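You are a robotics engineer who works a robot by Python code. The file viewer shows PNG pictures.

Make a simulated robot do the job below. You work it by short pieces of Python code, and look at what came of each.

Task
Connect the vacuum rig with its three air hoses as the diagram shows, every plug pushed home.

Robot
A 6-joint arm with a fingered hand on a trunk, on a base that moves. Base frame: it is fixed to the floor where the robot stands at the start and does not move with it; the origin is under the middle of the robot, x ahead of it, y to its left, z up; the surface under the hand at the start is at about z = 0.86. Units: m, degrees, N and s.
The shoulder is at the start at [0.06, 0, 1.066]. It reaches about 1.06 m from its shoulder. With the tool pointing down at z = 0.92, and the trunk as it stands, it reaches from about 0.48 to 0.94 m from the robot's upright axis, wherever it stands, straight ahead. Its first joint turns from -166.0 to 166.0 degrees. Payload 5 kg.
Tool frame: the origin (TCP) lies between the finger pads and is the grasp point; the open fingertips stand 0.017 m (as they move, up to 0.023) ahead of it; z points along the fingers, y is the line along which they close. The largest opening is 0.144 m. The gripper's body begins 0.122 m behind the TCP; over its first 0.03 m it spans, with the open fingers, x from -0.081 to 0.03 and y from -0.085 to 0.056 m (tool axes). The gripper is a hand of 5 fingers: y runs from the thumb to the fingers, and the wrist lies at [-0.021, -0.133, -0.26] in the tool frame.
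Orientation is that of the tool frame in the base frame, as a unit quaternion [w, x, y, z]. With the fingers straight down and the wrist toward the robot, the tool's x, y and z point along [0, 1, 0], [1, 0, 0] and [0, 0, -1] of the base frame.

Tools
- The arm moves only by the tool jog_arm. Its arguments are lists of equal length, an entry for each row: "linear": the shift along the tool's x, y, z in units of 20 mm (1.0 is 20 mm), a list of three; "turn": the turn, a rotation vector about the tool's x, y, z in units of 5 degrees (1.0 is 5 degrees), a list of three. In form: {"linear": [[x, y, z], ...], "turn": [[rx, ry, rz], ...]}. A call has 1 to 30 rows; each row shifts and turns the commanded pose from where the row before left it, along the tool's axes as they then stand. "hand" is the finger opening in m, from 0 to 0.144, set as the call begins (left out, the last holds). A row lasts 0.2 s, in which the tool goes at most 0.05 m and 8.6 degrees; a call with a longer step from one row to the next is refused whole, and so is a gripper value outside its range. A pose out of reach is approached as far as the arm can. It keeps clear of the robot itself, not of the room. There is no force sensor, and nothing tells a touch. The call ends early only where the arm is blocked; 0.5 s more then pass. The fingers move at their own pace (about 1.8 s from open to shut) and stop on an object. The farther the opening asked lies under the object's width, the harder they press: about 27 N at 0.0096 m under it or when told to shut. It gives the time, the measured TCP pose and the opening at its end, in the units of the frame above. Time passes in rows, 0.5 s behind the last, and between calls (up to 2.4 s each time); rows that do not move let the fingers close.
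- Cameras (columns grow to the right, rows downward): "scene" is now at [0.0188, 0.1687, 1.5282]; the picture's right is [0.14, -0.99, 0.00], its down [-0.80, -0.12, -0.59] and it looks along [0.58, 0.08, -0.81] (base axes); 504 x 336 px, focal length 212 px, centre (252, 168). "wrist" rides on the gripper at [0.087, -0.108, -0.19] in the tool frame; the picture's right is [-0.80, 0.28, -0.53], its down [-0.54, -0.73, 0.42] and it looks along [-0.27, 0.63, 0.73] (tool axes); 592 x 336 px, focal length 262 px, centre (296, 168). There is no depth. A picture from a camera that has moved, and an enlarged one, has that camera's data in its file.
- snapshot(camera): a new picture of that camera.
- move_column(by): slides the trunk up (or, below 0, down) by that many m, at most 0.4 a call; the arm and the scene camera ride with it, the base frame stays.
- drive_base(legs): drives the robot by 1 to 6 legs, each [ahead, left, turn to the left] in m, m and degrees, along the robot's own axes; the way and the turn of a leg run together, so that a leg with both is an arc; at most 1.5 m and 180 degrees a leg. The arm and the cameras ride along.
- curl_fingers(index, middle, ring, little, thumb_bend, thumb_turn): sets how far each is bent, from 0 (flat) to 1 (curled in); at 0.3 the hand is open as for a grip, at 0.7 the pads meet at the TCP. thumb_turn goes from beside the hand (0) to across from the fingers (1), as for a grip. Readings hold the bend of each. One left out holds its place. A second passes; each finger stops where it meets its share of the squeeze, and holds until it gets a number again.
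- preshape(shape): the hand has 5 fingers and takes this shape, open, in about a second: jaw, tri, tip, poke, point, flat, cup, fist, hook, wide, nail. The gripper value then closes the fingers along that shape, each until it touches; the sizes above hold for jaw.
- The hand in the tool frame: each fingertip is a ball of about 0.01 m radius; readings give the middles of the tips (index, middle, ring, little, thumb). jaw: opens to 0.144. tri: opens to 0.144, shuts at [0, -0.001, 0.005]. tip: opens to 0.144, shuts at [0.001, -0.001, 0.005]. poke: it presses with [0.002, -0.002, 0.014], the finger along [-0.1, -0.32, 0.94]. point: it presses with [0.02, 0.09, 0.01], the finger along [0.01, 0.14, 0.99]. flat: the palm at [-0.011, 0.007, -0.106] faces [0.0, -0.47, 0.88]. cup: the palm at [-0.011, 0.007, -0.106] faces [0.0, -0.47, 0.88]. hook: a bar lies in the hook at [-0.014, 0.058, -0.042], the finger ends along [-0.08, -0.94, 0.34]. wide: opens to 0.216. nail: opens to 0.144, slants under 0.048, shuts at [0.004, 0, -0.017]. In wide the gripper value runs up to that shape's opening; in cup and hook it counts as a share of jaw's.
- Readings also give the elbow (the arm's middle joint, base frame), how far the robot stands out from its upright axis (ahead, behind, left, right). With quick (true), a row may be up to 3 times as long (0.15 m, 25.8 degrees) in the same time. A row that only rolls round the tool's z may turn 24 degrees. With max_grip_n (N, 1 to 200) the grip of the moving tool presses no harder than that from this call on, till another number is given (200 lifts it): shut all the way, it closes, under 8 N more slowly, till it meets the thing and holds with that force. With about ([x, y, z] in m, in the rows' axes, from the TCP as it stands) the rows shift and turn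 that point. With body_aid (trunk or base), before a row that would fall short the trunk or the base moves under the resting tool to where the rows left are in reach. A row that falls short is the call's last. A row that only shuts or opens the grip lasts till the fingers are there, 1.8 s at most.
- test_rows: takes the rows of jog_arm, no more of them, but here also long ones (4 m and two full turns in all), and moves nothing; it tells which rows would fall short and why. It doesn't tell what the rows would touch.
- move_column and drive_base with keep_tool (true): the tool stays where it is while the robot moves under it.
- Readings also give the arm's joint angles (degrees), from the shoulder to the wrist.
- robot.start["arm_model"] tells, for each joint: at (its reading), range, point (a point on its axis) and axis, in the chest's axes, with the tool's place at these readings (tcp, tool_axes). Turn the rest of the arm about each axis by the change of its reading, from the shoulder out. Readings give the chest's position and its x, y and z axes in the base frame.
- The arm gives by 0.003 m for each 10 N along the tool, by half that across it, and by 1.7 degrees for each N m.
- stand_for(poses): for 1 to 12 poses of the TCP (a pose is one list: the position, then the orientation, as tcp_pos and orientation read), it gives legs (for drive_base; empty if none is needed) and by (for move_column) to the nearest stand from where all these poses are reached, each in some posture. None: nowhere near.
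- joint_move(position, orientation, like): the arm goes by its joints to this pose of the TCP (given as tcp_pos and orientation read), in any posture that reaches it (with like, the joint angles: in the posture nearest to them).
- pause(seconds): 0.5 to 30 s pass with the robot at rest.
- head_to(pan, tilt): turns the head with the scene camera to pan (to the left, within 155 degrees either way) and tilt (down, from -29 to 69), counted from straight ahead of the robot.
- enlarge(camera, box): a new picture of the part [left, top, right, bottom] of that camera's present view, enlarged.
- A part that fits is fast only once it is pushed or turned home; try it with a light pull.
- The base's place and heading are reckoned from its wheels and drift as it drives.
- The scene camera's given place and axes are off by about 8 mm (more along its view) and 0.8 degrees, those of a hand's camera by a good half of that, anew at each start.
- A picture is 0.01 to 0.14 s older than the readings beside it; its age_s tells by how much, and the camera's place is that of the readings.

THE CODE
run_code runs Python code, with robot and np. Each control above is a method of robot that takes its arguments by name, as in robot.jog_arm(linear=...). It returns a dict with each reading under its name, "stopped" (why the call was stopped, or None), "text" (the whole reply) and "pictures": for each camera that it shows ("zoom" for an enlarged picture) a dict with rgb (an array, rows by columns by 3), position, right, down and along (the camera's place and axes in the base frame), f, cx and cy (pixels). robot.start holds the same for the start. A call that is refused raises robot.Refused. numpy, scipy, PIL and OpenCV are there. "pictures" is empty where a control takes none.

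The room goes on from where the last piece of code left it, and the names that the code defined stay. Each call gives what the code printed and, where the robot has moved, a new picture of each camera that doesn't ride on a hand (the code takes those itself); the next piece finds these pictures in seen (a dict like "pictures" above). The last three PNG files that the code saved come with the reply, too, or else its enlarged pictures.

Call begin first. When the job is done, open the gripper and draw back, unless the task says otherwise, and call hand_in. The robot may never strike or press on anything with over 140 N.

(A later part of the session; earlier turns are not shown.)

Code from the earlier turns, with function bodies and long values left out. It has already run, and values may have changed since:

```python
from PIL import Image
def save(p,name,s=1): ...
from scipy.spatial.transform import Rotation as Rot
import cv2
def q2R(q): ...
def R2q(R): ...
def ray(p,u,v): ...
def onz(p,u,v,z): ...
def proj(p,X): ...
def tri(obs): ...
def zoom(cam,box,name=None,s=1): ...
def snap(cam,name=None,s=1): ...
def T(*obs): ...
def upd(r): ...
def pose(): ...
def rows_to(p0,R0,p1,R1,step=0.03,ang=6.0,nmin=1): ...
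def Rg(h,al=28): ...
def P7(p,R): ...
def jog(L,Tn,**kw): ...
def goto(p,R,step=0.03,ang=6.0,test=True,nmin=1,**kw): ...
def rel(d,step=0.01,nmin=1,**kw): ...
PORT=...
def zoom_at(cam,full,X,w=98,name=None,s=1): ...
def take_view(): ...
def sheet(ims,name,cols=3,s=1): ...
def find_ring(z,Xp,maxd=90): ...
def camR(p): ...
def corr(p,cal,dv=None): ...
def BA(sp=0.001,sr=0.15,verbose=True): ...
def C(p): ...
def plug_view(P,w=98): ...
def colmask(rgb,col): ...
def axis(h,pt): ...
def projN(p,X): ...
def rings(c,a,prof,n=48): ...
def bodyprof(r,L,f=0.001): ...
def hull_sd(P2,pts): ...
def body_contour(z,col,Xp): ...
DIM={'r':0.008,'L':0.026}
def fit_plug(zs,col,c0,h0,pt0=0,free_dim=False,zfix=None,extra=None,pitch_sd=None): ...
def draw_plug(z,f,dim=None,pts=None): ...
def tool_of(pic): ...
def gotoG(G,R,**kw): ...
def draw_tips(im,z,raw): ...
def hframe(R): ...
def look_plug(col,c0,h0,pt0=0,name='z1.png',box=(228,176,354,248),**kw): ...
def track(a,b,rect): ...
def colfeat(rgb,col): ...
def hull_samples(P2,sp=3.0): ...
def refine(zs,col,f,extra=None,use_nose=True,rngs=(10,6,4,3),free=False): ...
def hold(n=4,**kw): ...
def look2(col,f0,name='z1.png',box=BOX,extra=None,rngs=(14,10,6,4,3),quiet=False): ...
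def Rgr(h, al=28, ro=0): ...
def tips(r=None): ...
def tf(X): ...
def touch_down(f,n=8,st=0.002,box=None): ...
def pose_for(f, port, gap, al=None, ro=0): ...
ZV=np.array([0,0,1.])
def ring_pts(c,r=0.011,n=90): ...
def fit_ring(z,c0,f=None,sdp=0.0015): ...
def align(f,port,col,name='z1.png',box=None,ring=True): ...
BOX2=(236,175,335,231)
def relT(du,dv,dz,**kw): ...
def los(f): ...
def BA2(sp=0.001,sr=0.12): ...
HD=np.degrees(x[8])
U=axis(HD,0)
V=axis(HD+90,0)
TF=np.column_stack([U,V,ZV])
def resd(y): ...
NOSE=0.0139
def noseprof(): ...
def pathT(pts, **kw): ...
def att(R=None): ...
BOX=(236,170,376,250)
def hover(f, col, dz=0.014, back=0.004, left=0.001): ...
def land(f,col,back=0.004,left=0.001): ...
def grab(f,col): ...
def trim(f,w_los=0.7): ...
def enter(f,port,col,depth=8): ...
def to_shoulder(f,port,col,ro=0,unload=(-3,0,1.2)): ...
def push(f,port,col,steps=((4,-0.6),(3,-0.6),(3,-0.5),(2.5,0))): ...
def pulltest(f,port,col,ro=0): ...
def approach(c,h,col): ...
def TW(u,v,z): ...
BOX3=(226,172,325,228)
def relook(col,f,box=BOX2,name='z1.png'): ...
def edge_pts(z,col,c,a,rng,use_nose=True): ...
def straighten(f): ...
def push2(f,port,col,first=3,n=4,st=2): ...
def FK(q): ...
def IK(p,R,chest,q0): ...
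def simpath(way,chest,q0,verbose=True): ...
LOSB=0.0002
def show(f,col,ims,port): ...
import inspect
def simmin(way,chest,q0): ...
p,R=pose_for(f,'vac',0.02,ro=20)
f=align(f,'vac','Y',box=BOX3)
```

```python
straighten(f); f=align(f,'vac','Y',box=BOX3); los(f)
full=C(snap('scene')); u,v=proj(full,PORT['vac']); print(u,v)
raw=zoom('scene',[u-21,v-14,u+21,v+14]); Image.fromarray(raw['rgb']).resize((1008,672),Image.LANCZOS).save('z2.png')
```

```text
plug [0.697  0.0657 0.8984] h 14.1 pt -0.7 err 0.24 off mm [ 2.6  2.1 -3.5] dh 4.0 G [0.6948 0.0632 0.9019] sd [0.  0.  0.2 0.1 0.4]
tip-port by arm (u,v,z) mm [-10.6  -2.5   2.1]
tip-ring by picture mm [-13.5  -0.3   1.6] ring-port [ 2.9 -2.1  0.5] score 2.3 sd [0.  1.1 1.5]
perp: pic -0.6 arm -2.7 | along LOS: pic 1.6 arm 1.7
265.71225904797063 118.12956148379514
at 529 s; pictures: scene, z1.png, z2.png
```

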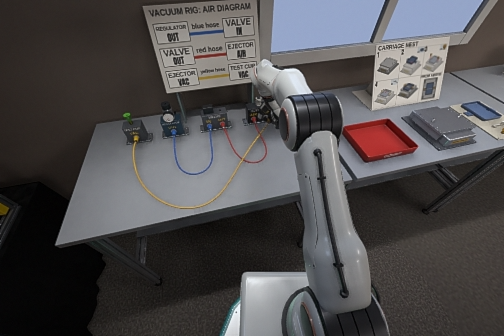

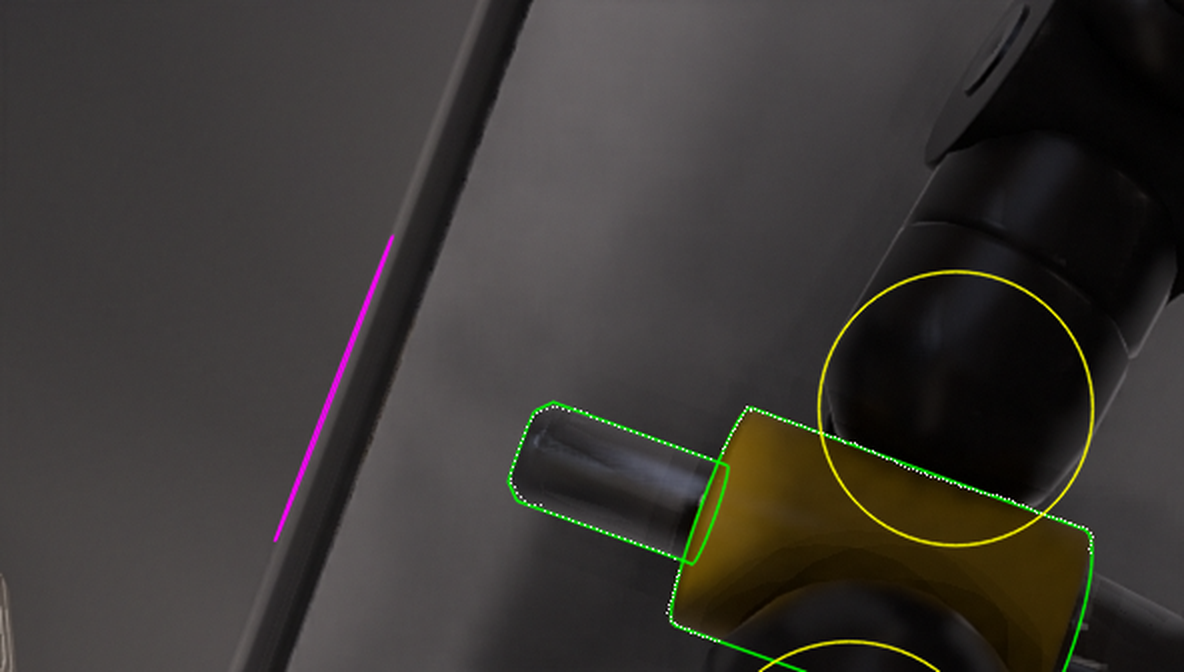

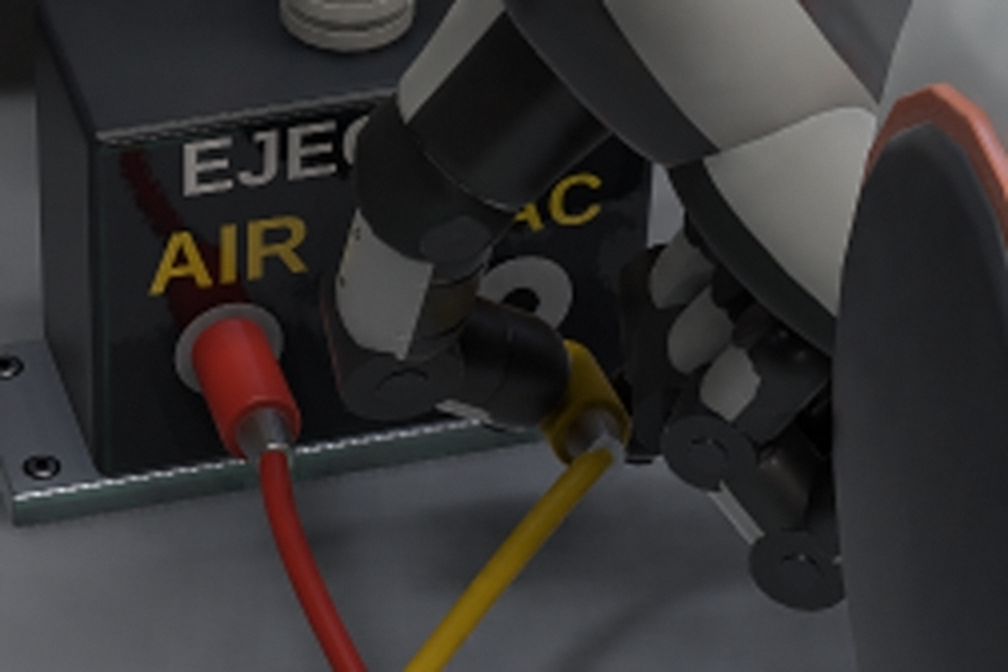

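```python
def pitch_about_tip(f,deg):
    Q=Rot.from_rotvec(-V*np.radians(deg)).as_matrix(); p1=f['tip']+Q@(f['p']-f['tip'])
    L,Tn=rows_to(f['p'],f['R'],p1,Q@f['R'],0.003,1.5,3); jog(L,Tn)
pitch_about_tip(f,4.5); f=align(f,'vac','Y',box=BOX3); los(f)
def scene_overlay(f,name='z2.png',sh=(0,0)):
    full=C(snap('scene')); u,v=proj(full,PORT['vac']); raw=zoom('scene',[u-24,v-12,u+18,v+16]); z=C(raw)
    K=3; im=np.array(Image.fromarray(raw['rgb']).resize((504*K,336*K),Image.BICUBIC)); im=(255*(im/255.)**0.65).astype(np.uint8)
    def dr(P,col): cv2.polylines(im,[np.round(((projN(z,P)+sh)*K-0.5)*16).astype(np.int32)],True,col,1,cv2.LINE_AA,4)
    cv=f.get('ring',PORT['vac']); 
    for c in (cv,cv+V*0.06): dr(ring_pts(c),(255,0,255))
    th=np.linspace(0,2*np.pi,40)
    def circ(c,a,r):
        e1=np.cross(a,ZV); e1/=np.linalg.norm(e1); e2=np.cross(a,e1); return c+r*(np.cos(th)[:,None]*e1+np.sin(th)[:,None]*e2)
    a=axis(f['h'],f['pt'])
    for s in (-1,1): dr(circ(f['c']+s*a*DIM['L']/2,a,DIM['r']),(0,255,0))
    for s in (0.0005,0.0005+DIM['L']): dr(circ(cv+V*0.06-U*s,U,DIM['r']),(0,255,255))
    Image.fromarray(im).save(name); return z,raw
zs,raws=scene_overlay(f); print(DIM,NOSE)
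```

```text
plug [0.6976 0.0664 0.8977] h 14.7 pt 3.3 err 0.31 off mm [ 2.8  2.3 -3.3] dh 3.1 G [0.6953 0.0635 0.9011] sd [0.  0.  0.2 0.1 0.4]
tip-port by arm (u,v,z) mm [-10.   -1.7   3.3]
tip-ring by picture mm [-13.2   0.7   4.3] ring-port [ 3.2 -2.4 -1. ] score 12.9 sd [0.1 0.2 1. ]
perp: pic 0.1 arm -2.2 | along LOS: pic 4.4 arm 3.0
{'r': 0.00789, 'L': 0.02554} 0.0139
at 530 s; pictures: scene, z1.png, z2.png
```

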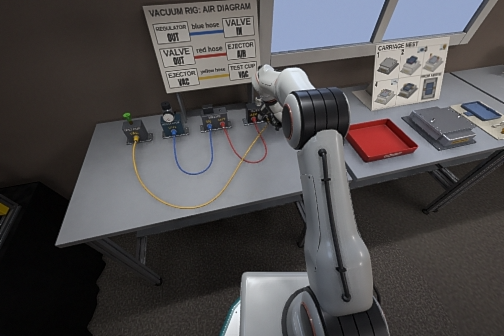

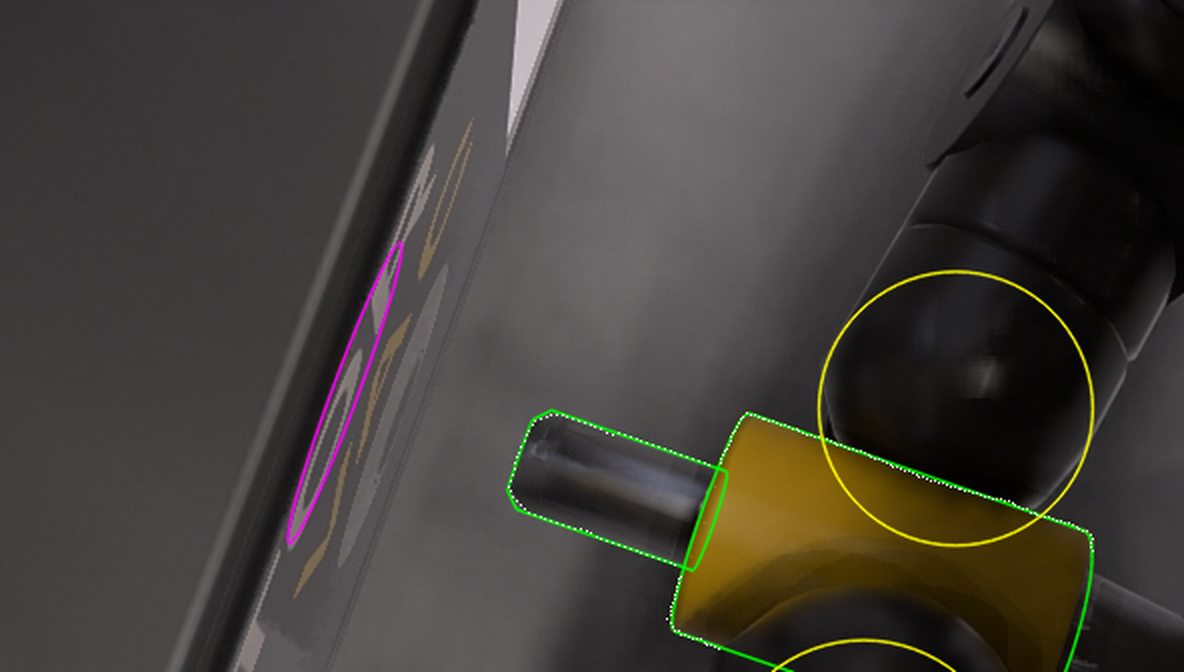

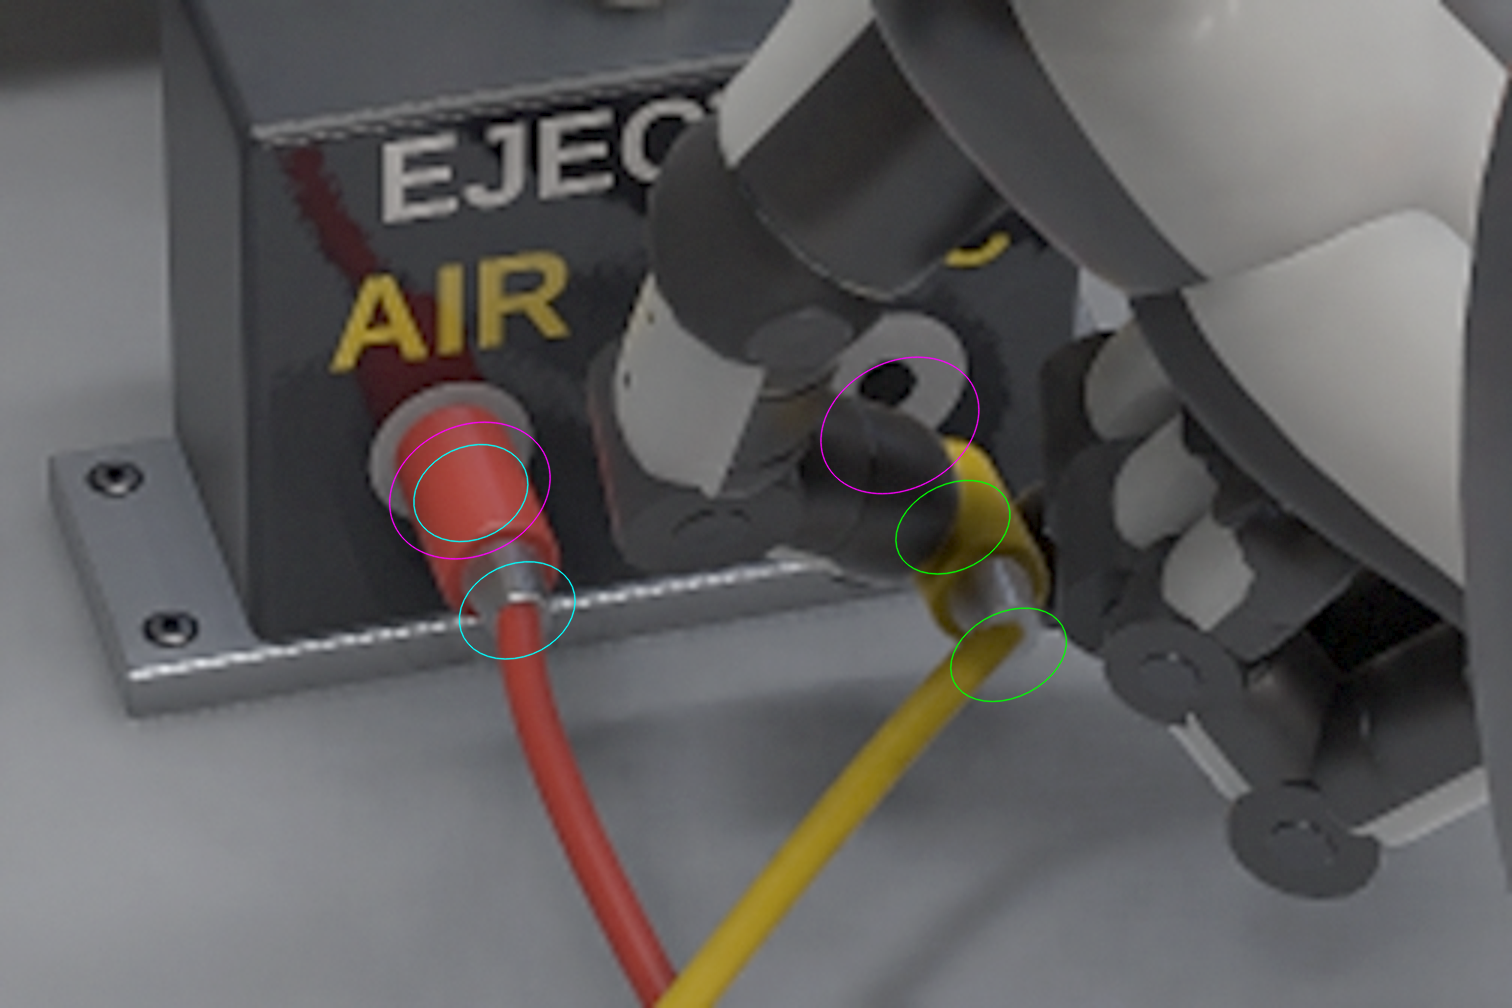

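```python
def ring_from(z,u,v):
    o,d=ray(z,u,v); return o+d*(0.896-o[2])/d[2]
cr=ring_from(f['z'],393.5/2,415/2); print('ring-port',TF.T@(cr-PORT['vac'])*1000,'tip-ring',TF.T@(f['tip']-cr)*1000)
f['ring']=cr
def overlay2(z,raw,f,hole,name='z2.png'):
    K=3; sh=np.array(hole)/K-proj(z,f['ring']); im=np.array(Image.fromarray(raw['rgb']).resize((504*K,336*K),Image.BICUBIC)); im=(255*(im/255.)**0.65).astype(np.uint8)
    def dr(P,col): cv2.polylines(im,[np.round(((projN(z,P)+sh)*K-0.5)*16).astype(np.int32)],True,col,1,cv2.LINE_AA,4)
    cv=f['ring']
    for c in (cv,cv+V*0.06): dr(ring_pts(c),(255,0,255))
    th=np.linspace(0,2*np.pi,40)
    def circ(c,a,r):
        e1=np.cross(a,ZV); e1/=np.linalg.norm(e1); e2=np.cross(a,e1); return c+r*(np.cos(th)[:,None]*e1+np.sin(th)[:,None]*e2)
    a=axis(f['h'],f['pt'])
    for s in (-1,1): dr(circ(f['c']+s*a*DIM['L']/2,a,DIM['r']),(0,255,0))
    for s in (0.0005,0.0005+DIM['L']): dr(circ(cv+V*0.06-U*s,U,DIM['r']),(0,255,255))
    Image.fromarray(im[250:800,300:1200]).resize((1500,917),Image.BICUBIC).save(name)
    print('px per mm (u,v,z):',[np.round((proj(z,f['c']+e*0.001)-proj(z,f['c']))*K*1500/900,1) for e in (U,V,ZV)])
overlay2(zs,raws,f,(888,384))
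```

```text
ring-port [-0.538  -1.8791  0.    ] tip-ring [-9.4144  0.1717  3.2939]
px per mm (u,v,z): [array([-3.6, -7.8]), array([-12.1,   1.9]), array([  0.7, -10.2])]
at 530 s; pictures: z2.png
```

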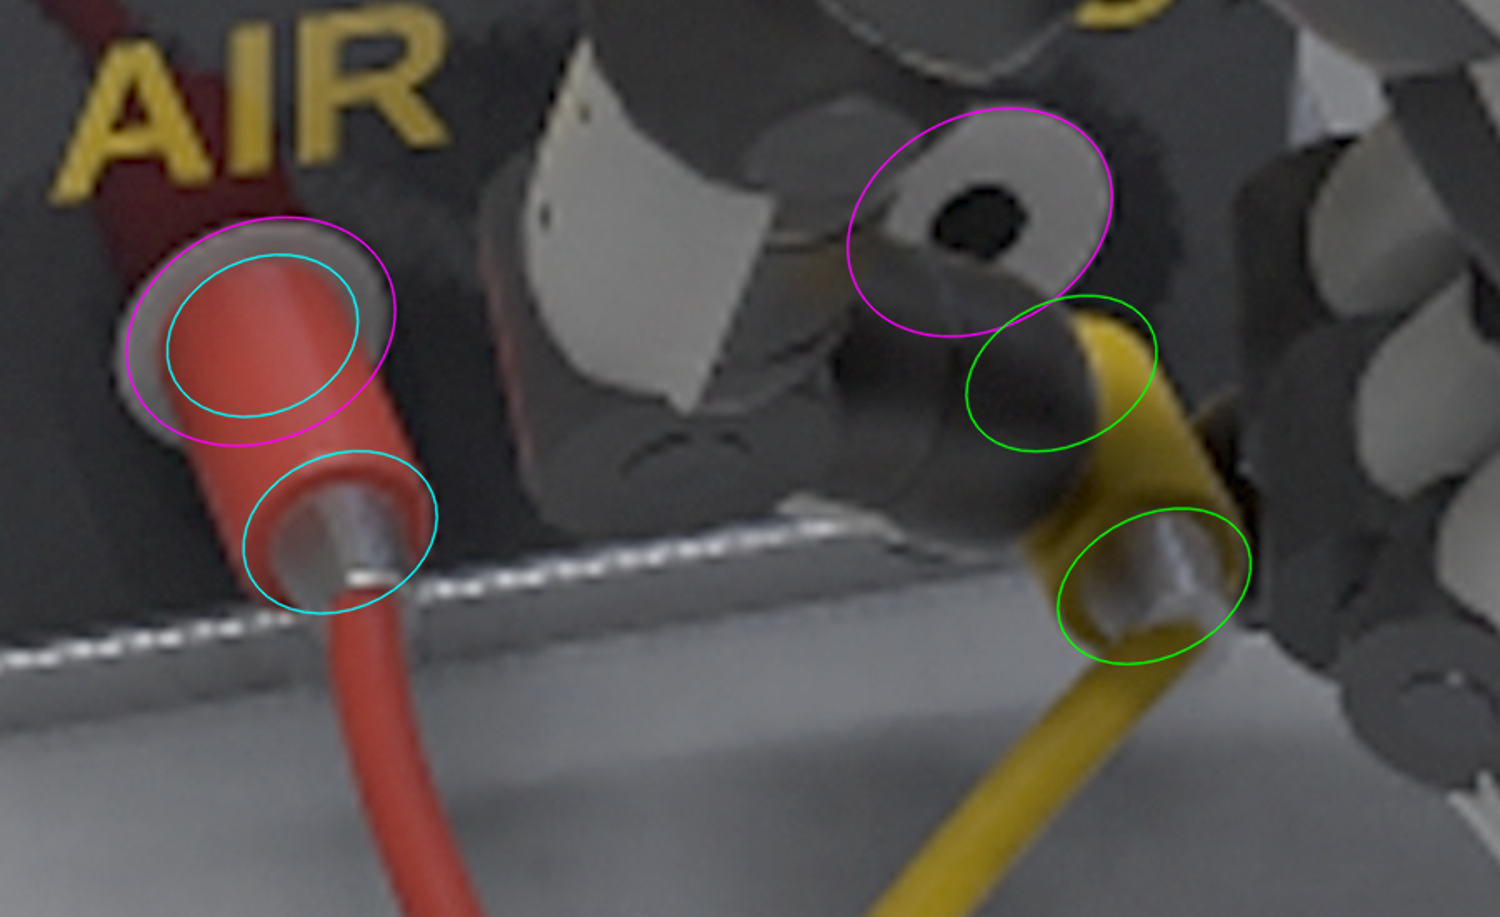

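```python
def overlay3(z,raw,f,hole,alts,name='z2.png'):
    K=10; sh=np.array(hole)/3-proj(z,f['ring']); im0=np.array(Image.fromarray(raw['rgb']).resize((504*K,336*K),Image.BICUBIC)); im0=(255*(im0/255.)**0.55).astype(np.uint8); out=[]
    cen=(proj(z,f['c'])+sh)*K; x0,y0=int(cen[0]-450),int(cen[1]-750)
    for alt in alts:
        im=im0.copy()
        if alt is not None:
            dz,pt=alt; a=axis(f['h'],pt); c=f['c']+ZV*dz/1000
            P=(projN(z,rings(c,a,bodyprof(DIM['r'],DIM['L'])))+sh)*K-0.5
            cv2.polylines(im,[np.round(cv2.convexHull(P.astype(np.float32))*16).astype(np.int32)],True,(0,0,255),2,cv2.LINE_AA,4)
            print(alt,'tip-ring',np.round(TF.T@(c+a*(DIM['L']/2+NOSE)-f['ring'])*1000,1))
        out.append(im[y0:y0+1250,x0:x0+900])
    Image.fromarray(np.hstack(out)).resize((520*len(alts),722),Image.LANCZOS).save(name)
overlay3(zs,raws,f,(888,384),[None,(0,f['pt']),(-0.6,-1)])
```

```text
(0, np.float64(3.3289958383021343)) tip-ring [-9.4  0.2  3.3]
(-0.6, -1) tip-ring [-9.4  0.2  0.7]
at 530 s; pictures: z2.png
```

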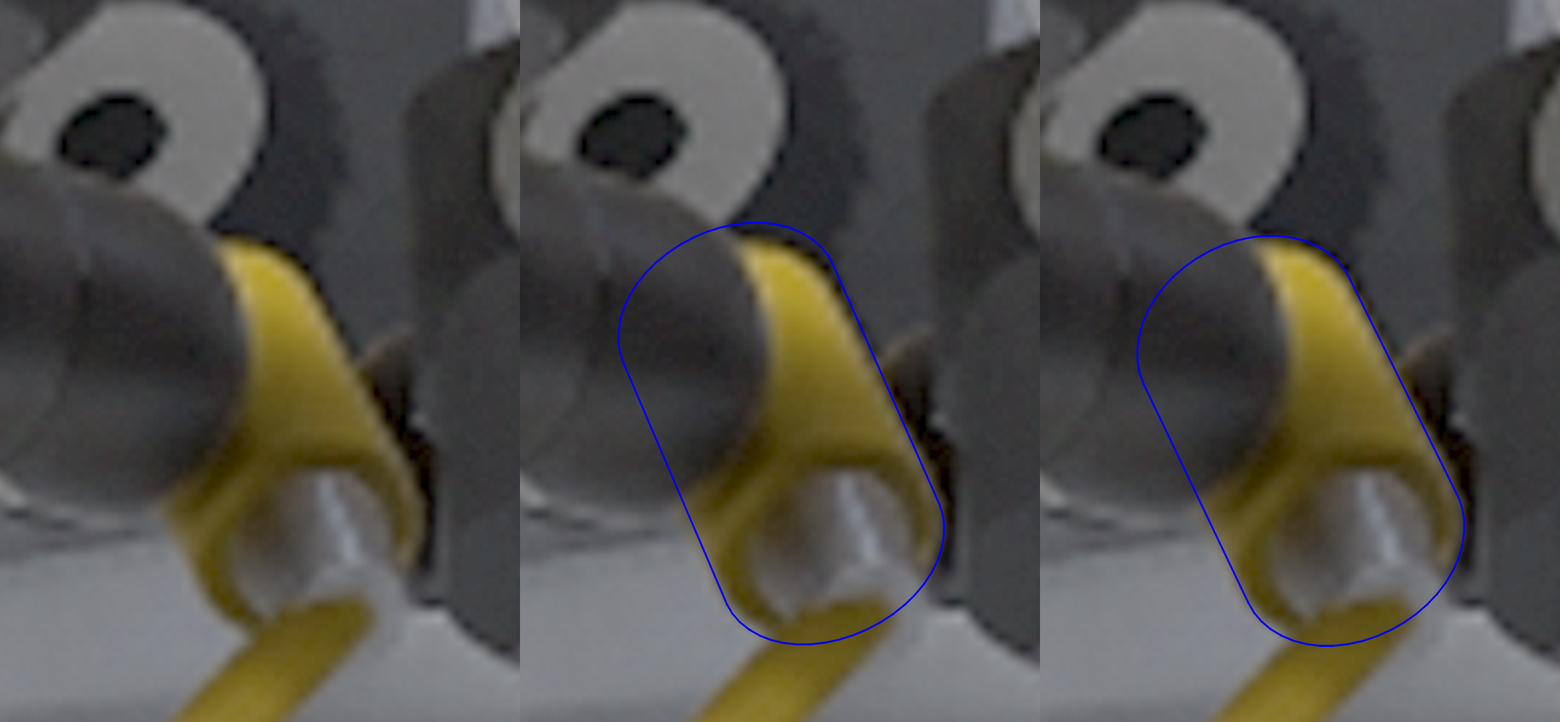

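```python
relT(7,0,0,step=0.002); f=align(f,'vac','Y',box=BOX3,ring=False,name=None); r1=f['raw']['rgb']
relT(5,0,-0.2,step=0.001); f=align(f,'vac','Y',box=BOX3,ring=False,name=None); tips()
sheet([r1,f['raw']['rgb']],'s.png',2,1.3)
def scz(name='z2.png'):
    full=C(snap('scene')); u,v=proj(full,PORT['vac']); raw=zoom('scene',[u-24,v-12,u+18,v+16])
    Image.fromarray((255*(raw['rgb']/255.)**0.65).astype(np.uint8)).resize((1008,672),Image.BICUBIC).save(name); return raw
scz()
```

```text
plug [0.7027 0.0699 0.8954] h 14.8 pt 3.5 err 0.25 off mm [ 2.8  2.3 -3.5] dh 3.2 G [0.7005 0.0671 0.8989] sd [0.  0.  0.2 0.1 0.4]
tip-port by arm (u,v,z) mm [-4.1  0.5  1. ]
plug [0.7064 0.0678 0.8949] h 17.5 pt 6.6 err 0.32 off mm [ 1.8  1.9 -5.6] dh 6.0 G [0.705  0.0656 0.9005] sd [0.  0.  0.2 0.1 0.4]
tip-port by arm (u,v,z) mm [-1.3 -1.2  2. ]
idx [0.0047, 0.013, -0.0163] th [0.0031, -0.0182, -0.018] w 0.0092 G [0.7042 0.0662 0.901 ] tipz [0.8963 0.9079]
at 533 s; pictures: scene, s.png, z2.png
```

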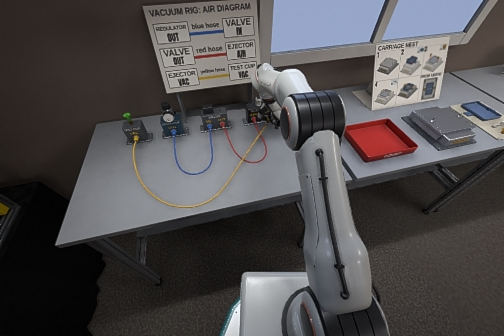

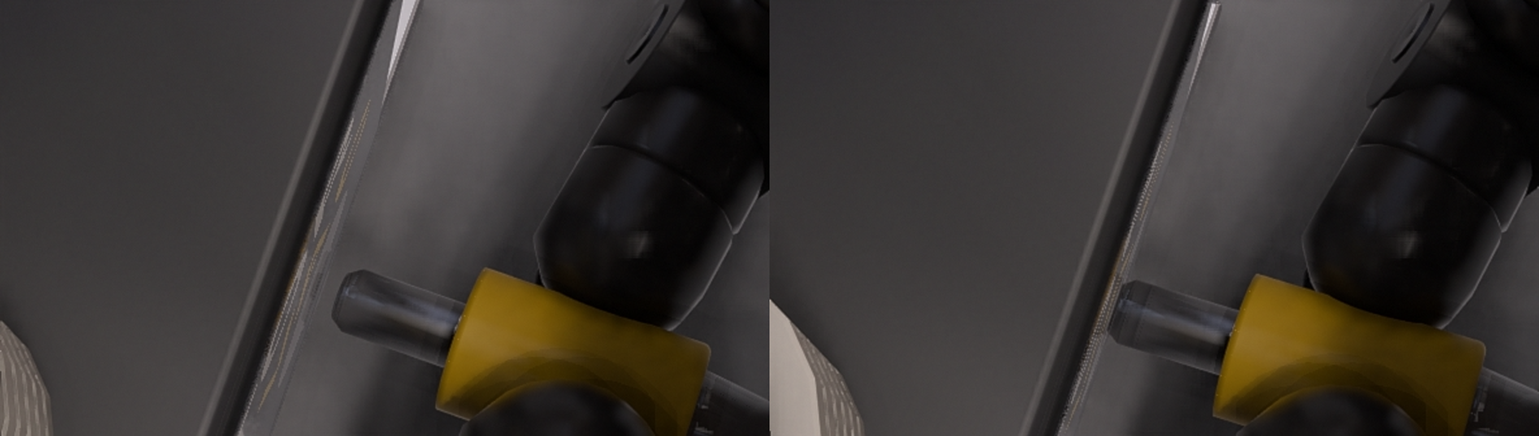

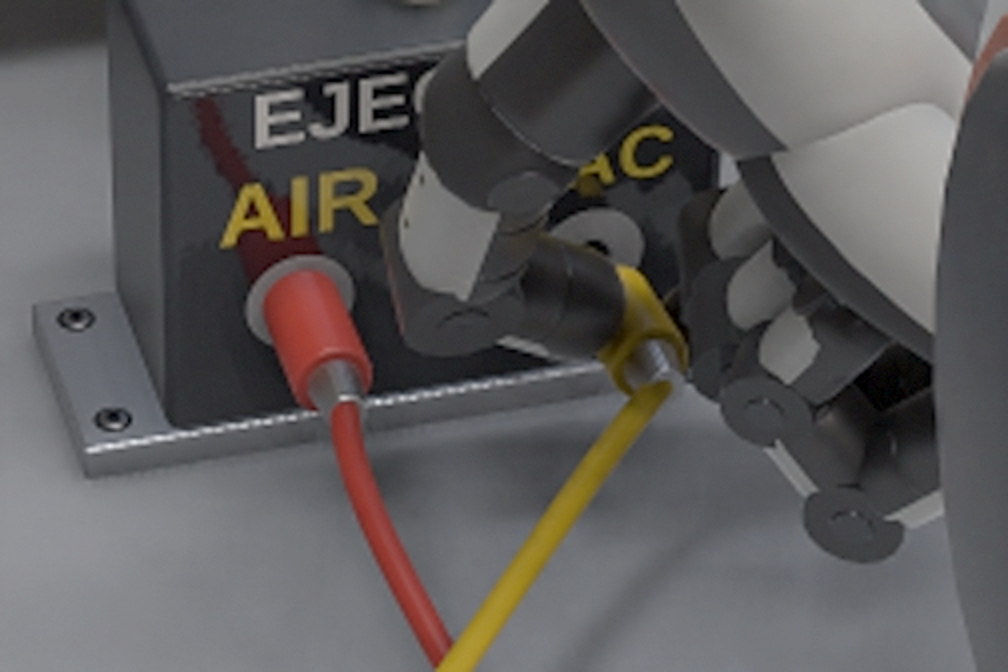

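```python
def scz2():
    full=C(snap('scene')); u,v=proj(full,PORT['vac']); raw=zoom('scene',[u-24,v-12,u+18,v+16])
    im=(255*(raw['rgb']/255.)**0.5).astype(np.uint8); return raw,np.array(Image.fromarray(im[85:215,250:360]).resize((770,910),Image.BICUBIC))
ra,ia=scz2()
relT(-5,0,0,step=0.0015); f=align(f,'vac','Y',box=BOX3,ring=False,name='z1.png'); tips()
rb,ib=scz2(); Image.fromarray(np.hstack([ia,ib])).save('z2.png')
```

```text
plug [0.7041 0.0694 0.8954] h 15.9 pt 3.9 err 0.25 off mm [ 2.8  2.9 -4.7] dh 4.2 G [0.702  0.066  0.9001] sd [0.  0.  0.2 0.1 0.4]
tip-port by arm (u,v,z) mm [-2.9  0.3  1.2]
idx [0.0052, 0.0123, -0.0155] th [0.0036, -0.0181, -0.0171] w 0.0073 G [0.7011 0.065  0.9   ] tipz [0.895  0.9064]
at 534 s; pictures: scene, z1.png, z2.png
```

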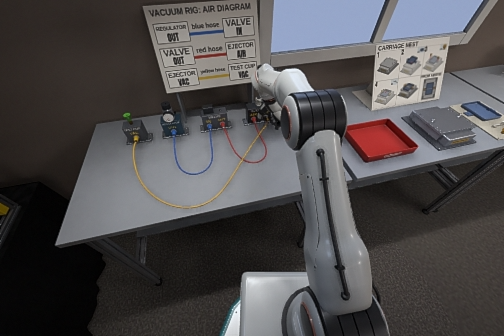

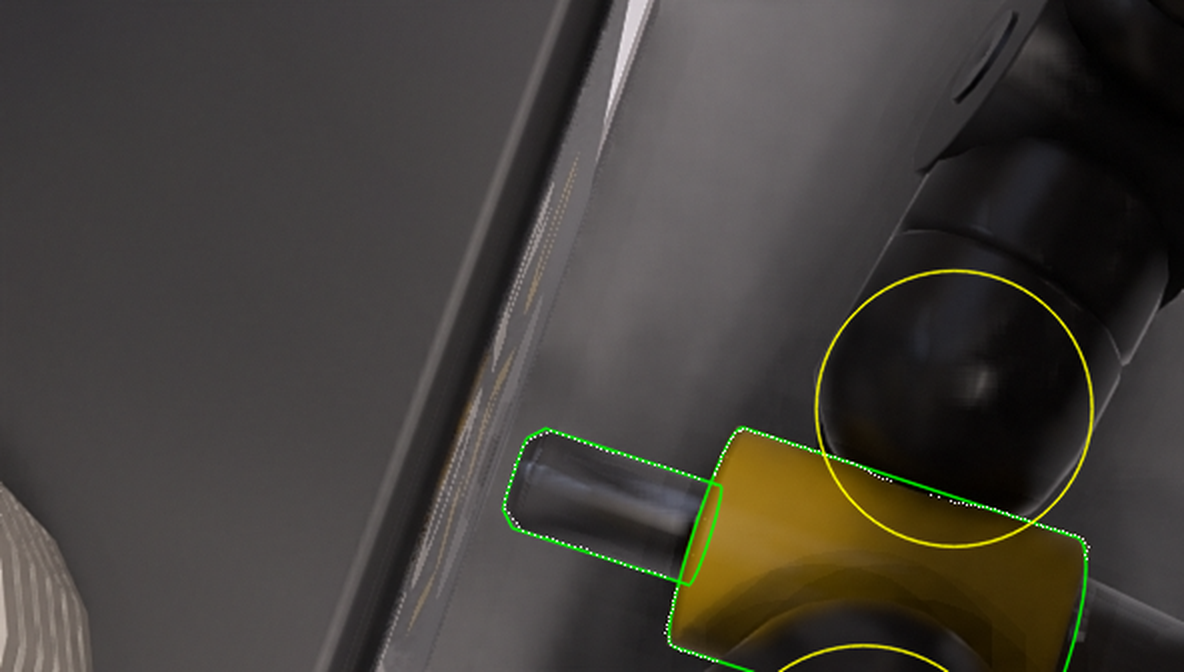

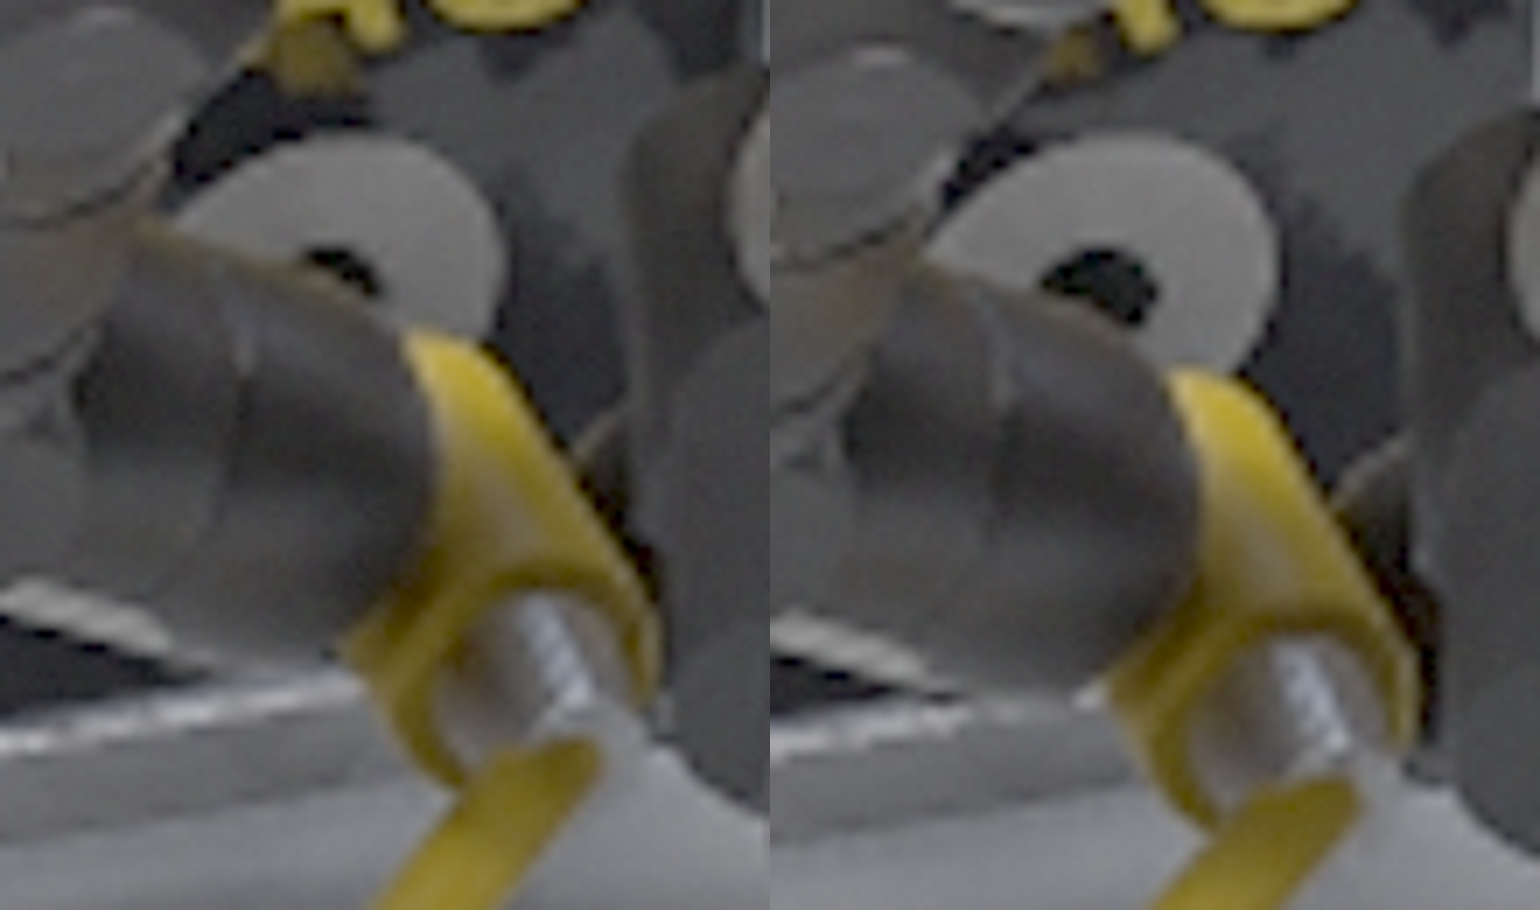

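```python
relT(-25,-3,3,step=0.005)
f=look2('Y',f,box=BOX2,name=None)
R=Rgr(HD-3,23,0); c=TW(-0.11,-0.475,0.895); goto(c-R@f['ct'],R,step=0.006,ang=2.5)
f=look2('Y',f,box=BOX2); tips(); snap('wrist','w.png',2)
```

```text
plug [0.6825 0.0597 0.897 ] h 16.0 pt 3.6 err 0.38 off mm [ 2.7  2.9 -4.8] dh 4.3 G [0.6804 0.0563 0.9017] sd [0.  0.  0.3 0.1 0.5]
plug [0.6367 0.006  0.8942] h 16.0 pt 5.7 err 0.40 off mm [ 3.   0.3 -5.6] dh 5.0 G [0.6339 0.0052 0.8998] sd [0.  0.1 0.2 0.2 0.4]
idx [0.004, 0.0133, -0.0143] th [0.0035, -0.0179, -0.018] w 0.0081 G [0.6336 0.0048 0.9   ] tipz [0.8978 0.9009]
at 540 s; pictures: scene, z1.png, w.png
```

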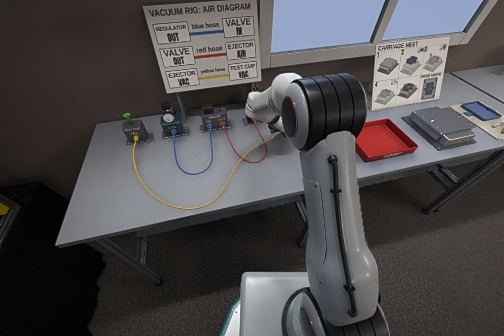

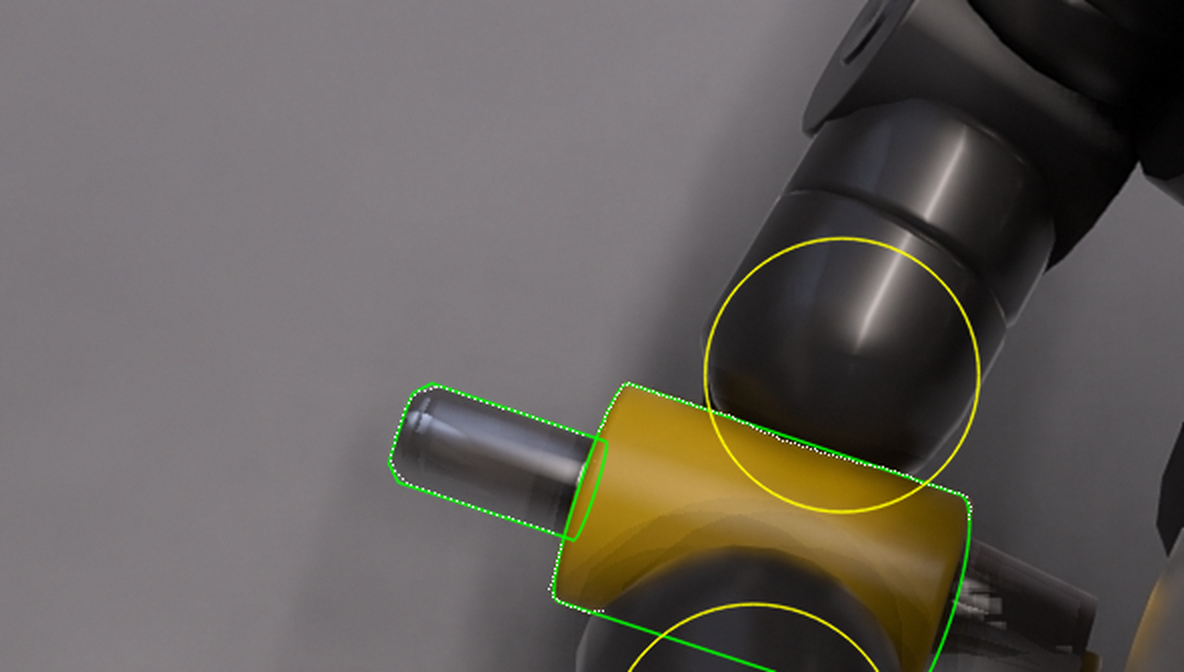

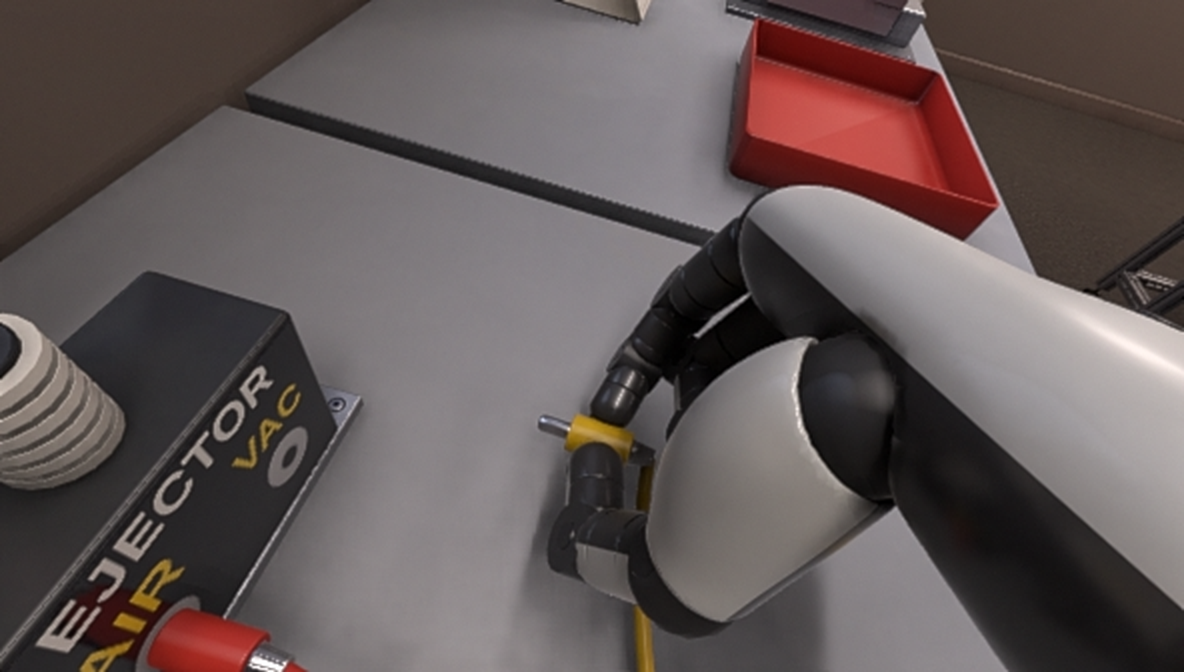

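```python
relT(0,0,-26,step=0.004); tips(); f=look2('Y',f,box=BOX2,name=None)
hold(6,hand=0.030); tips()
f=look2('Y',dict(c=f['c'],h=f['h'],pt=0),box=BOX,rngs=(20,14,10,6,4,3)); snap('wrist','w.png',2)
```

```text
idx [0.004, 0.0133, -0.0143] th [0.0035, -0.0179, -0.018] w 0.0081 G [0.6337 0.003  0.8734] tipz [0.8712 0.8743]
plug [0.6378 0.0047 0.8692] h 17.1 pt 7.2 err 0.42 off mm [ 2.9  0.5 -5. ] dh 6.1 G [0.6351 0.0036 0.8742] sd [0.  0.1 0.2 0.2 0.4]
idx [0.0028, 0.0258, -0.0158] th [0.0025, -0.0268, -0.0177] w 0.0306 G [0.6338 0.003  0.8737] tipz [0.8724 0.8738]
plug [0.6371 0.0058 0.87  ] h 9.6 pt -1.2 err 0.21 off mm [ 2.3  1.8 -4.6] dh -1.4 G [0.6352 0.0036 0.8745] sd [0.  0.1 0.2 0.2 0.4]
at 544 s; pictures: scene, z1.png, w.png
```

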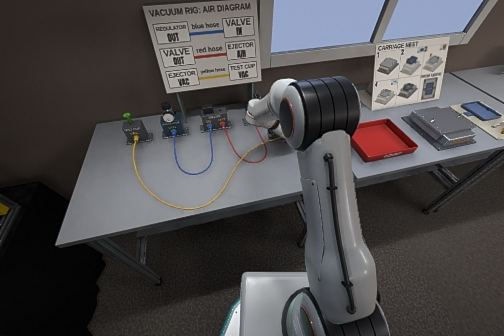

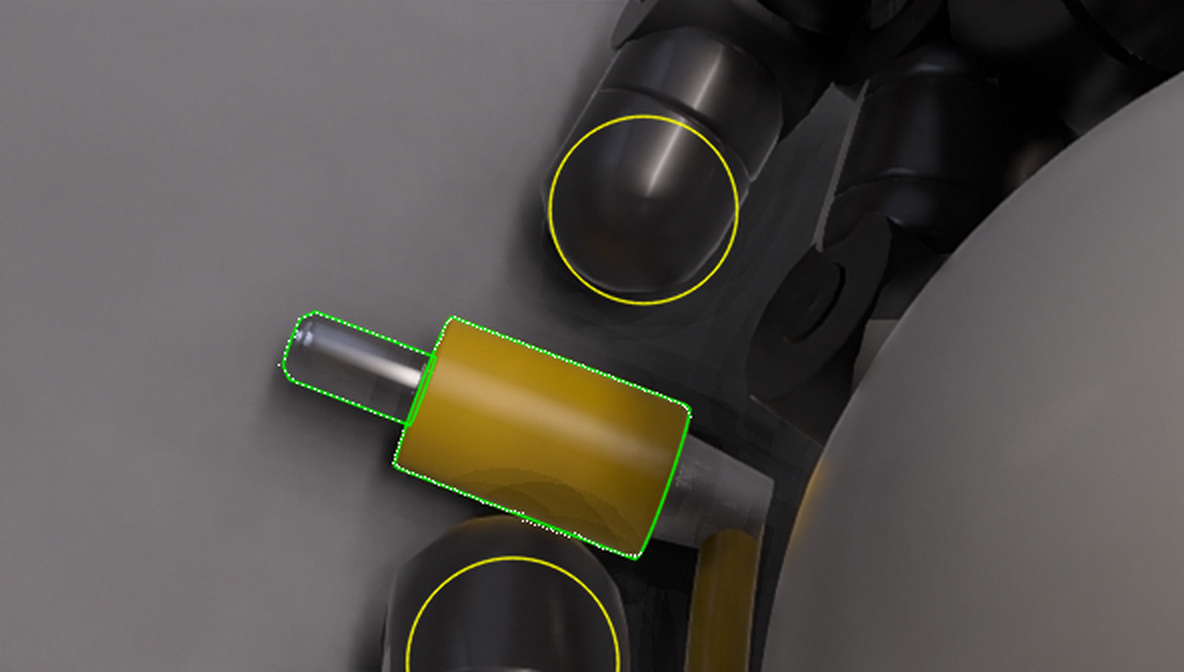

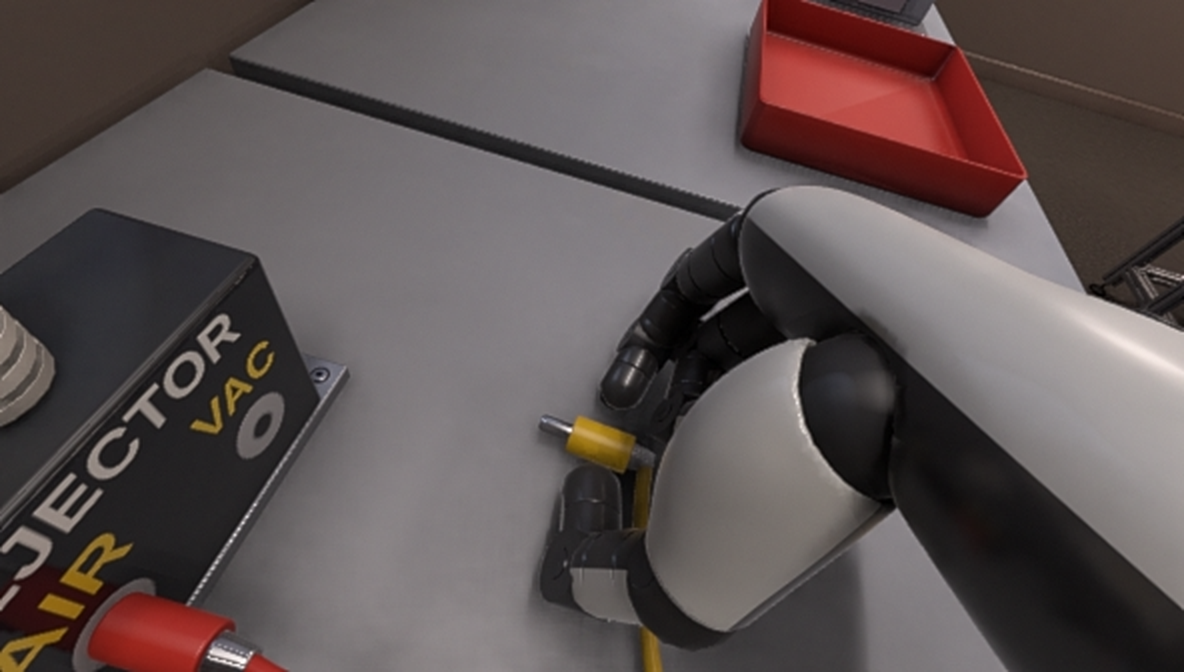

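```python
hold(2,hand=0.033)
f=hover(f,'Y',dz=0.008); f=land(f,'Y')
```

```text
idx [0.0035, 0.0272, -0.016] th [0.0025, -0.0268, -0.0177] w 0.0324 G [0.6316 0.0033 0.8785] tipz [0.8776 0.8787]
plug [0.6357 0.0056 0.8693] h 9.7 pt -0.8 err 0.23 off mm [ 2.6  0.8 -8.1] dh -0.2 G [0.6333 0.0044 0.8774] sd [0.  0.1 0.2 0.2 0.4]
off [ 2.5549  0.3537 -8.8762]
idx [0.0034, 0.027, -0.0175] th [0.003, -0.0278, -0.0183] w 0.0339 G [0.6313 0.0028 0.8709] tipz [0.8714 0.8718]
plug [0.6366 0.0061 0.8681] h 9.8 pt -0.8 err 0.23 off mm [ 2.8  1.3 -1.4] dh -0.2 G [0.634  0.0043 0.8695] sd [0.  0.1 0.2 0.2 0.4]
at 546 s; pictures: scene, z1.png, z2.png
```

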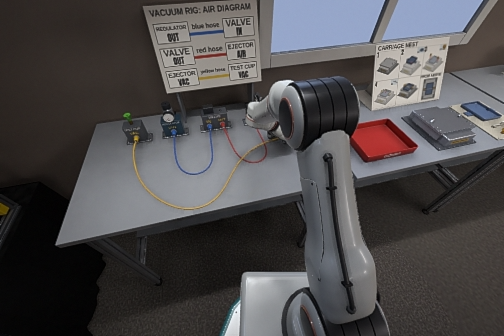

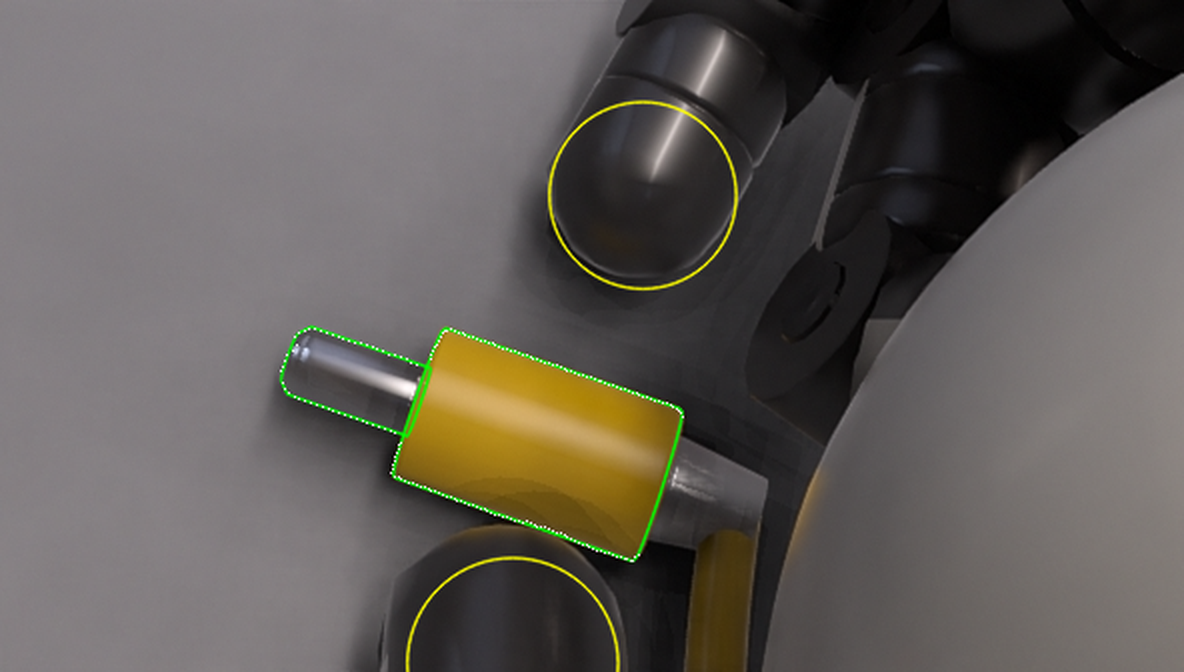

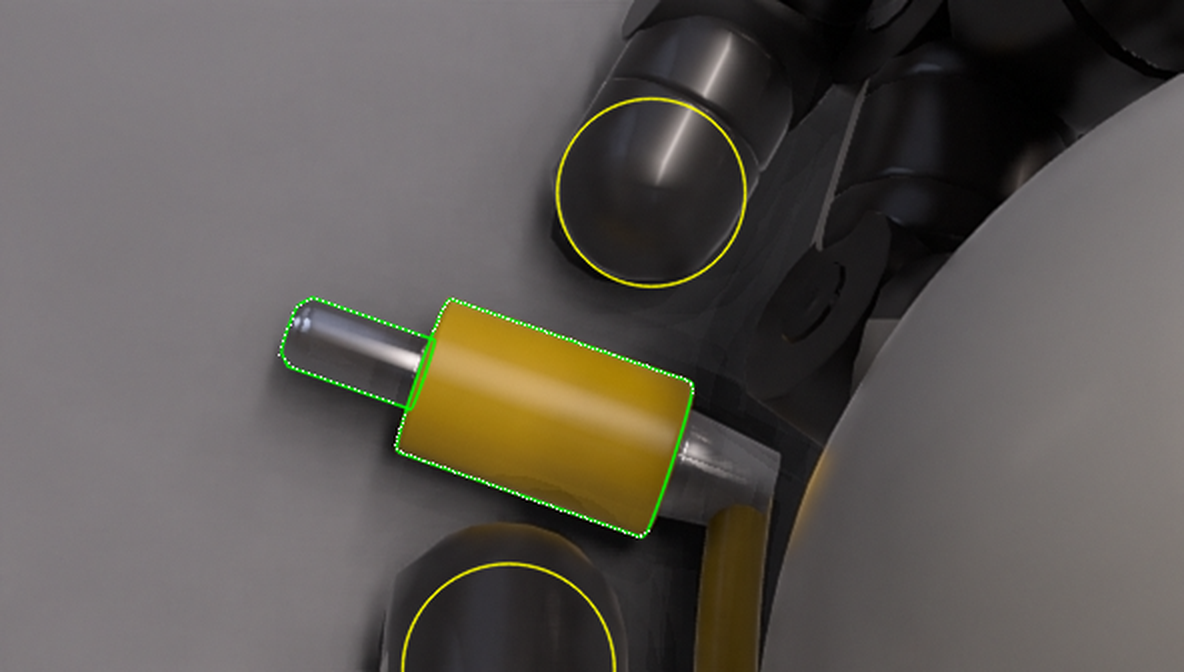

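```python
f=grab(f,'Y')
```

```text
idx [0.0059, 0.012, -0.0159] th [0.0038, -0.0181, -0.0186] w 0.009 G [0.6324 0.004  0.8708] tipz [0.8708 0.8724]
idx [0.0047, 0.0124, -0.0162] th [0.0028, -0.0187, -0.0182] w 0.008 G [0.631  0.0025 0.8925] tipz [0.8923 0.8933]
plug [0.6348 0.0071 0.8888] h 13.2 pt 0.0 err 0.25 off mm [ 3.   1.8 -2.7] dh 3.3 G [0.6322 0.0048 0.8914] sd [0.  0.1 0.2 0.1 0.2]
at 551 s; pictures: scene, z1.png
```

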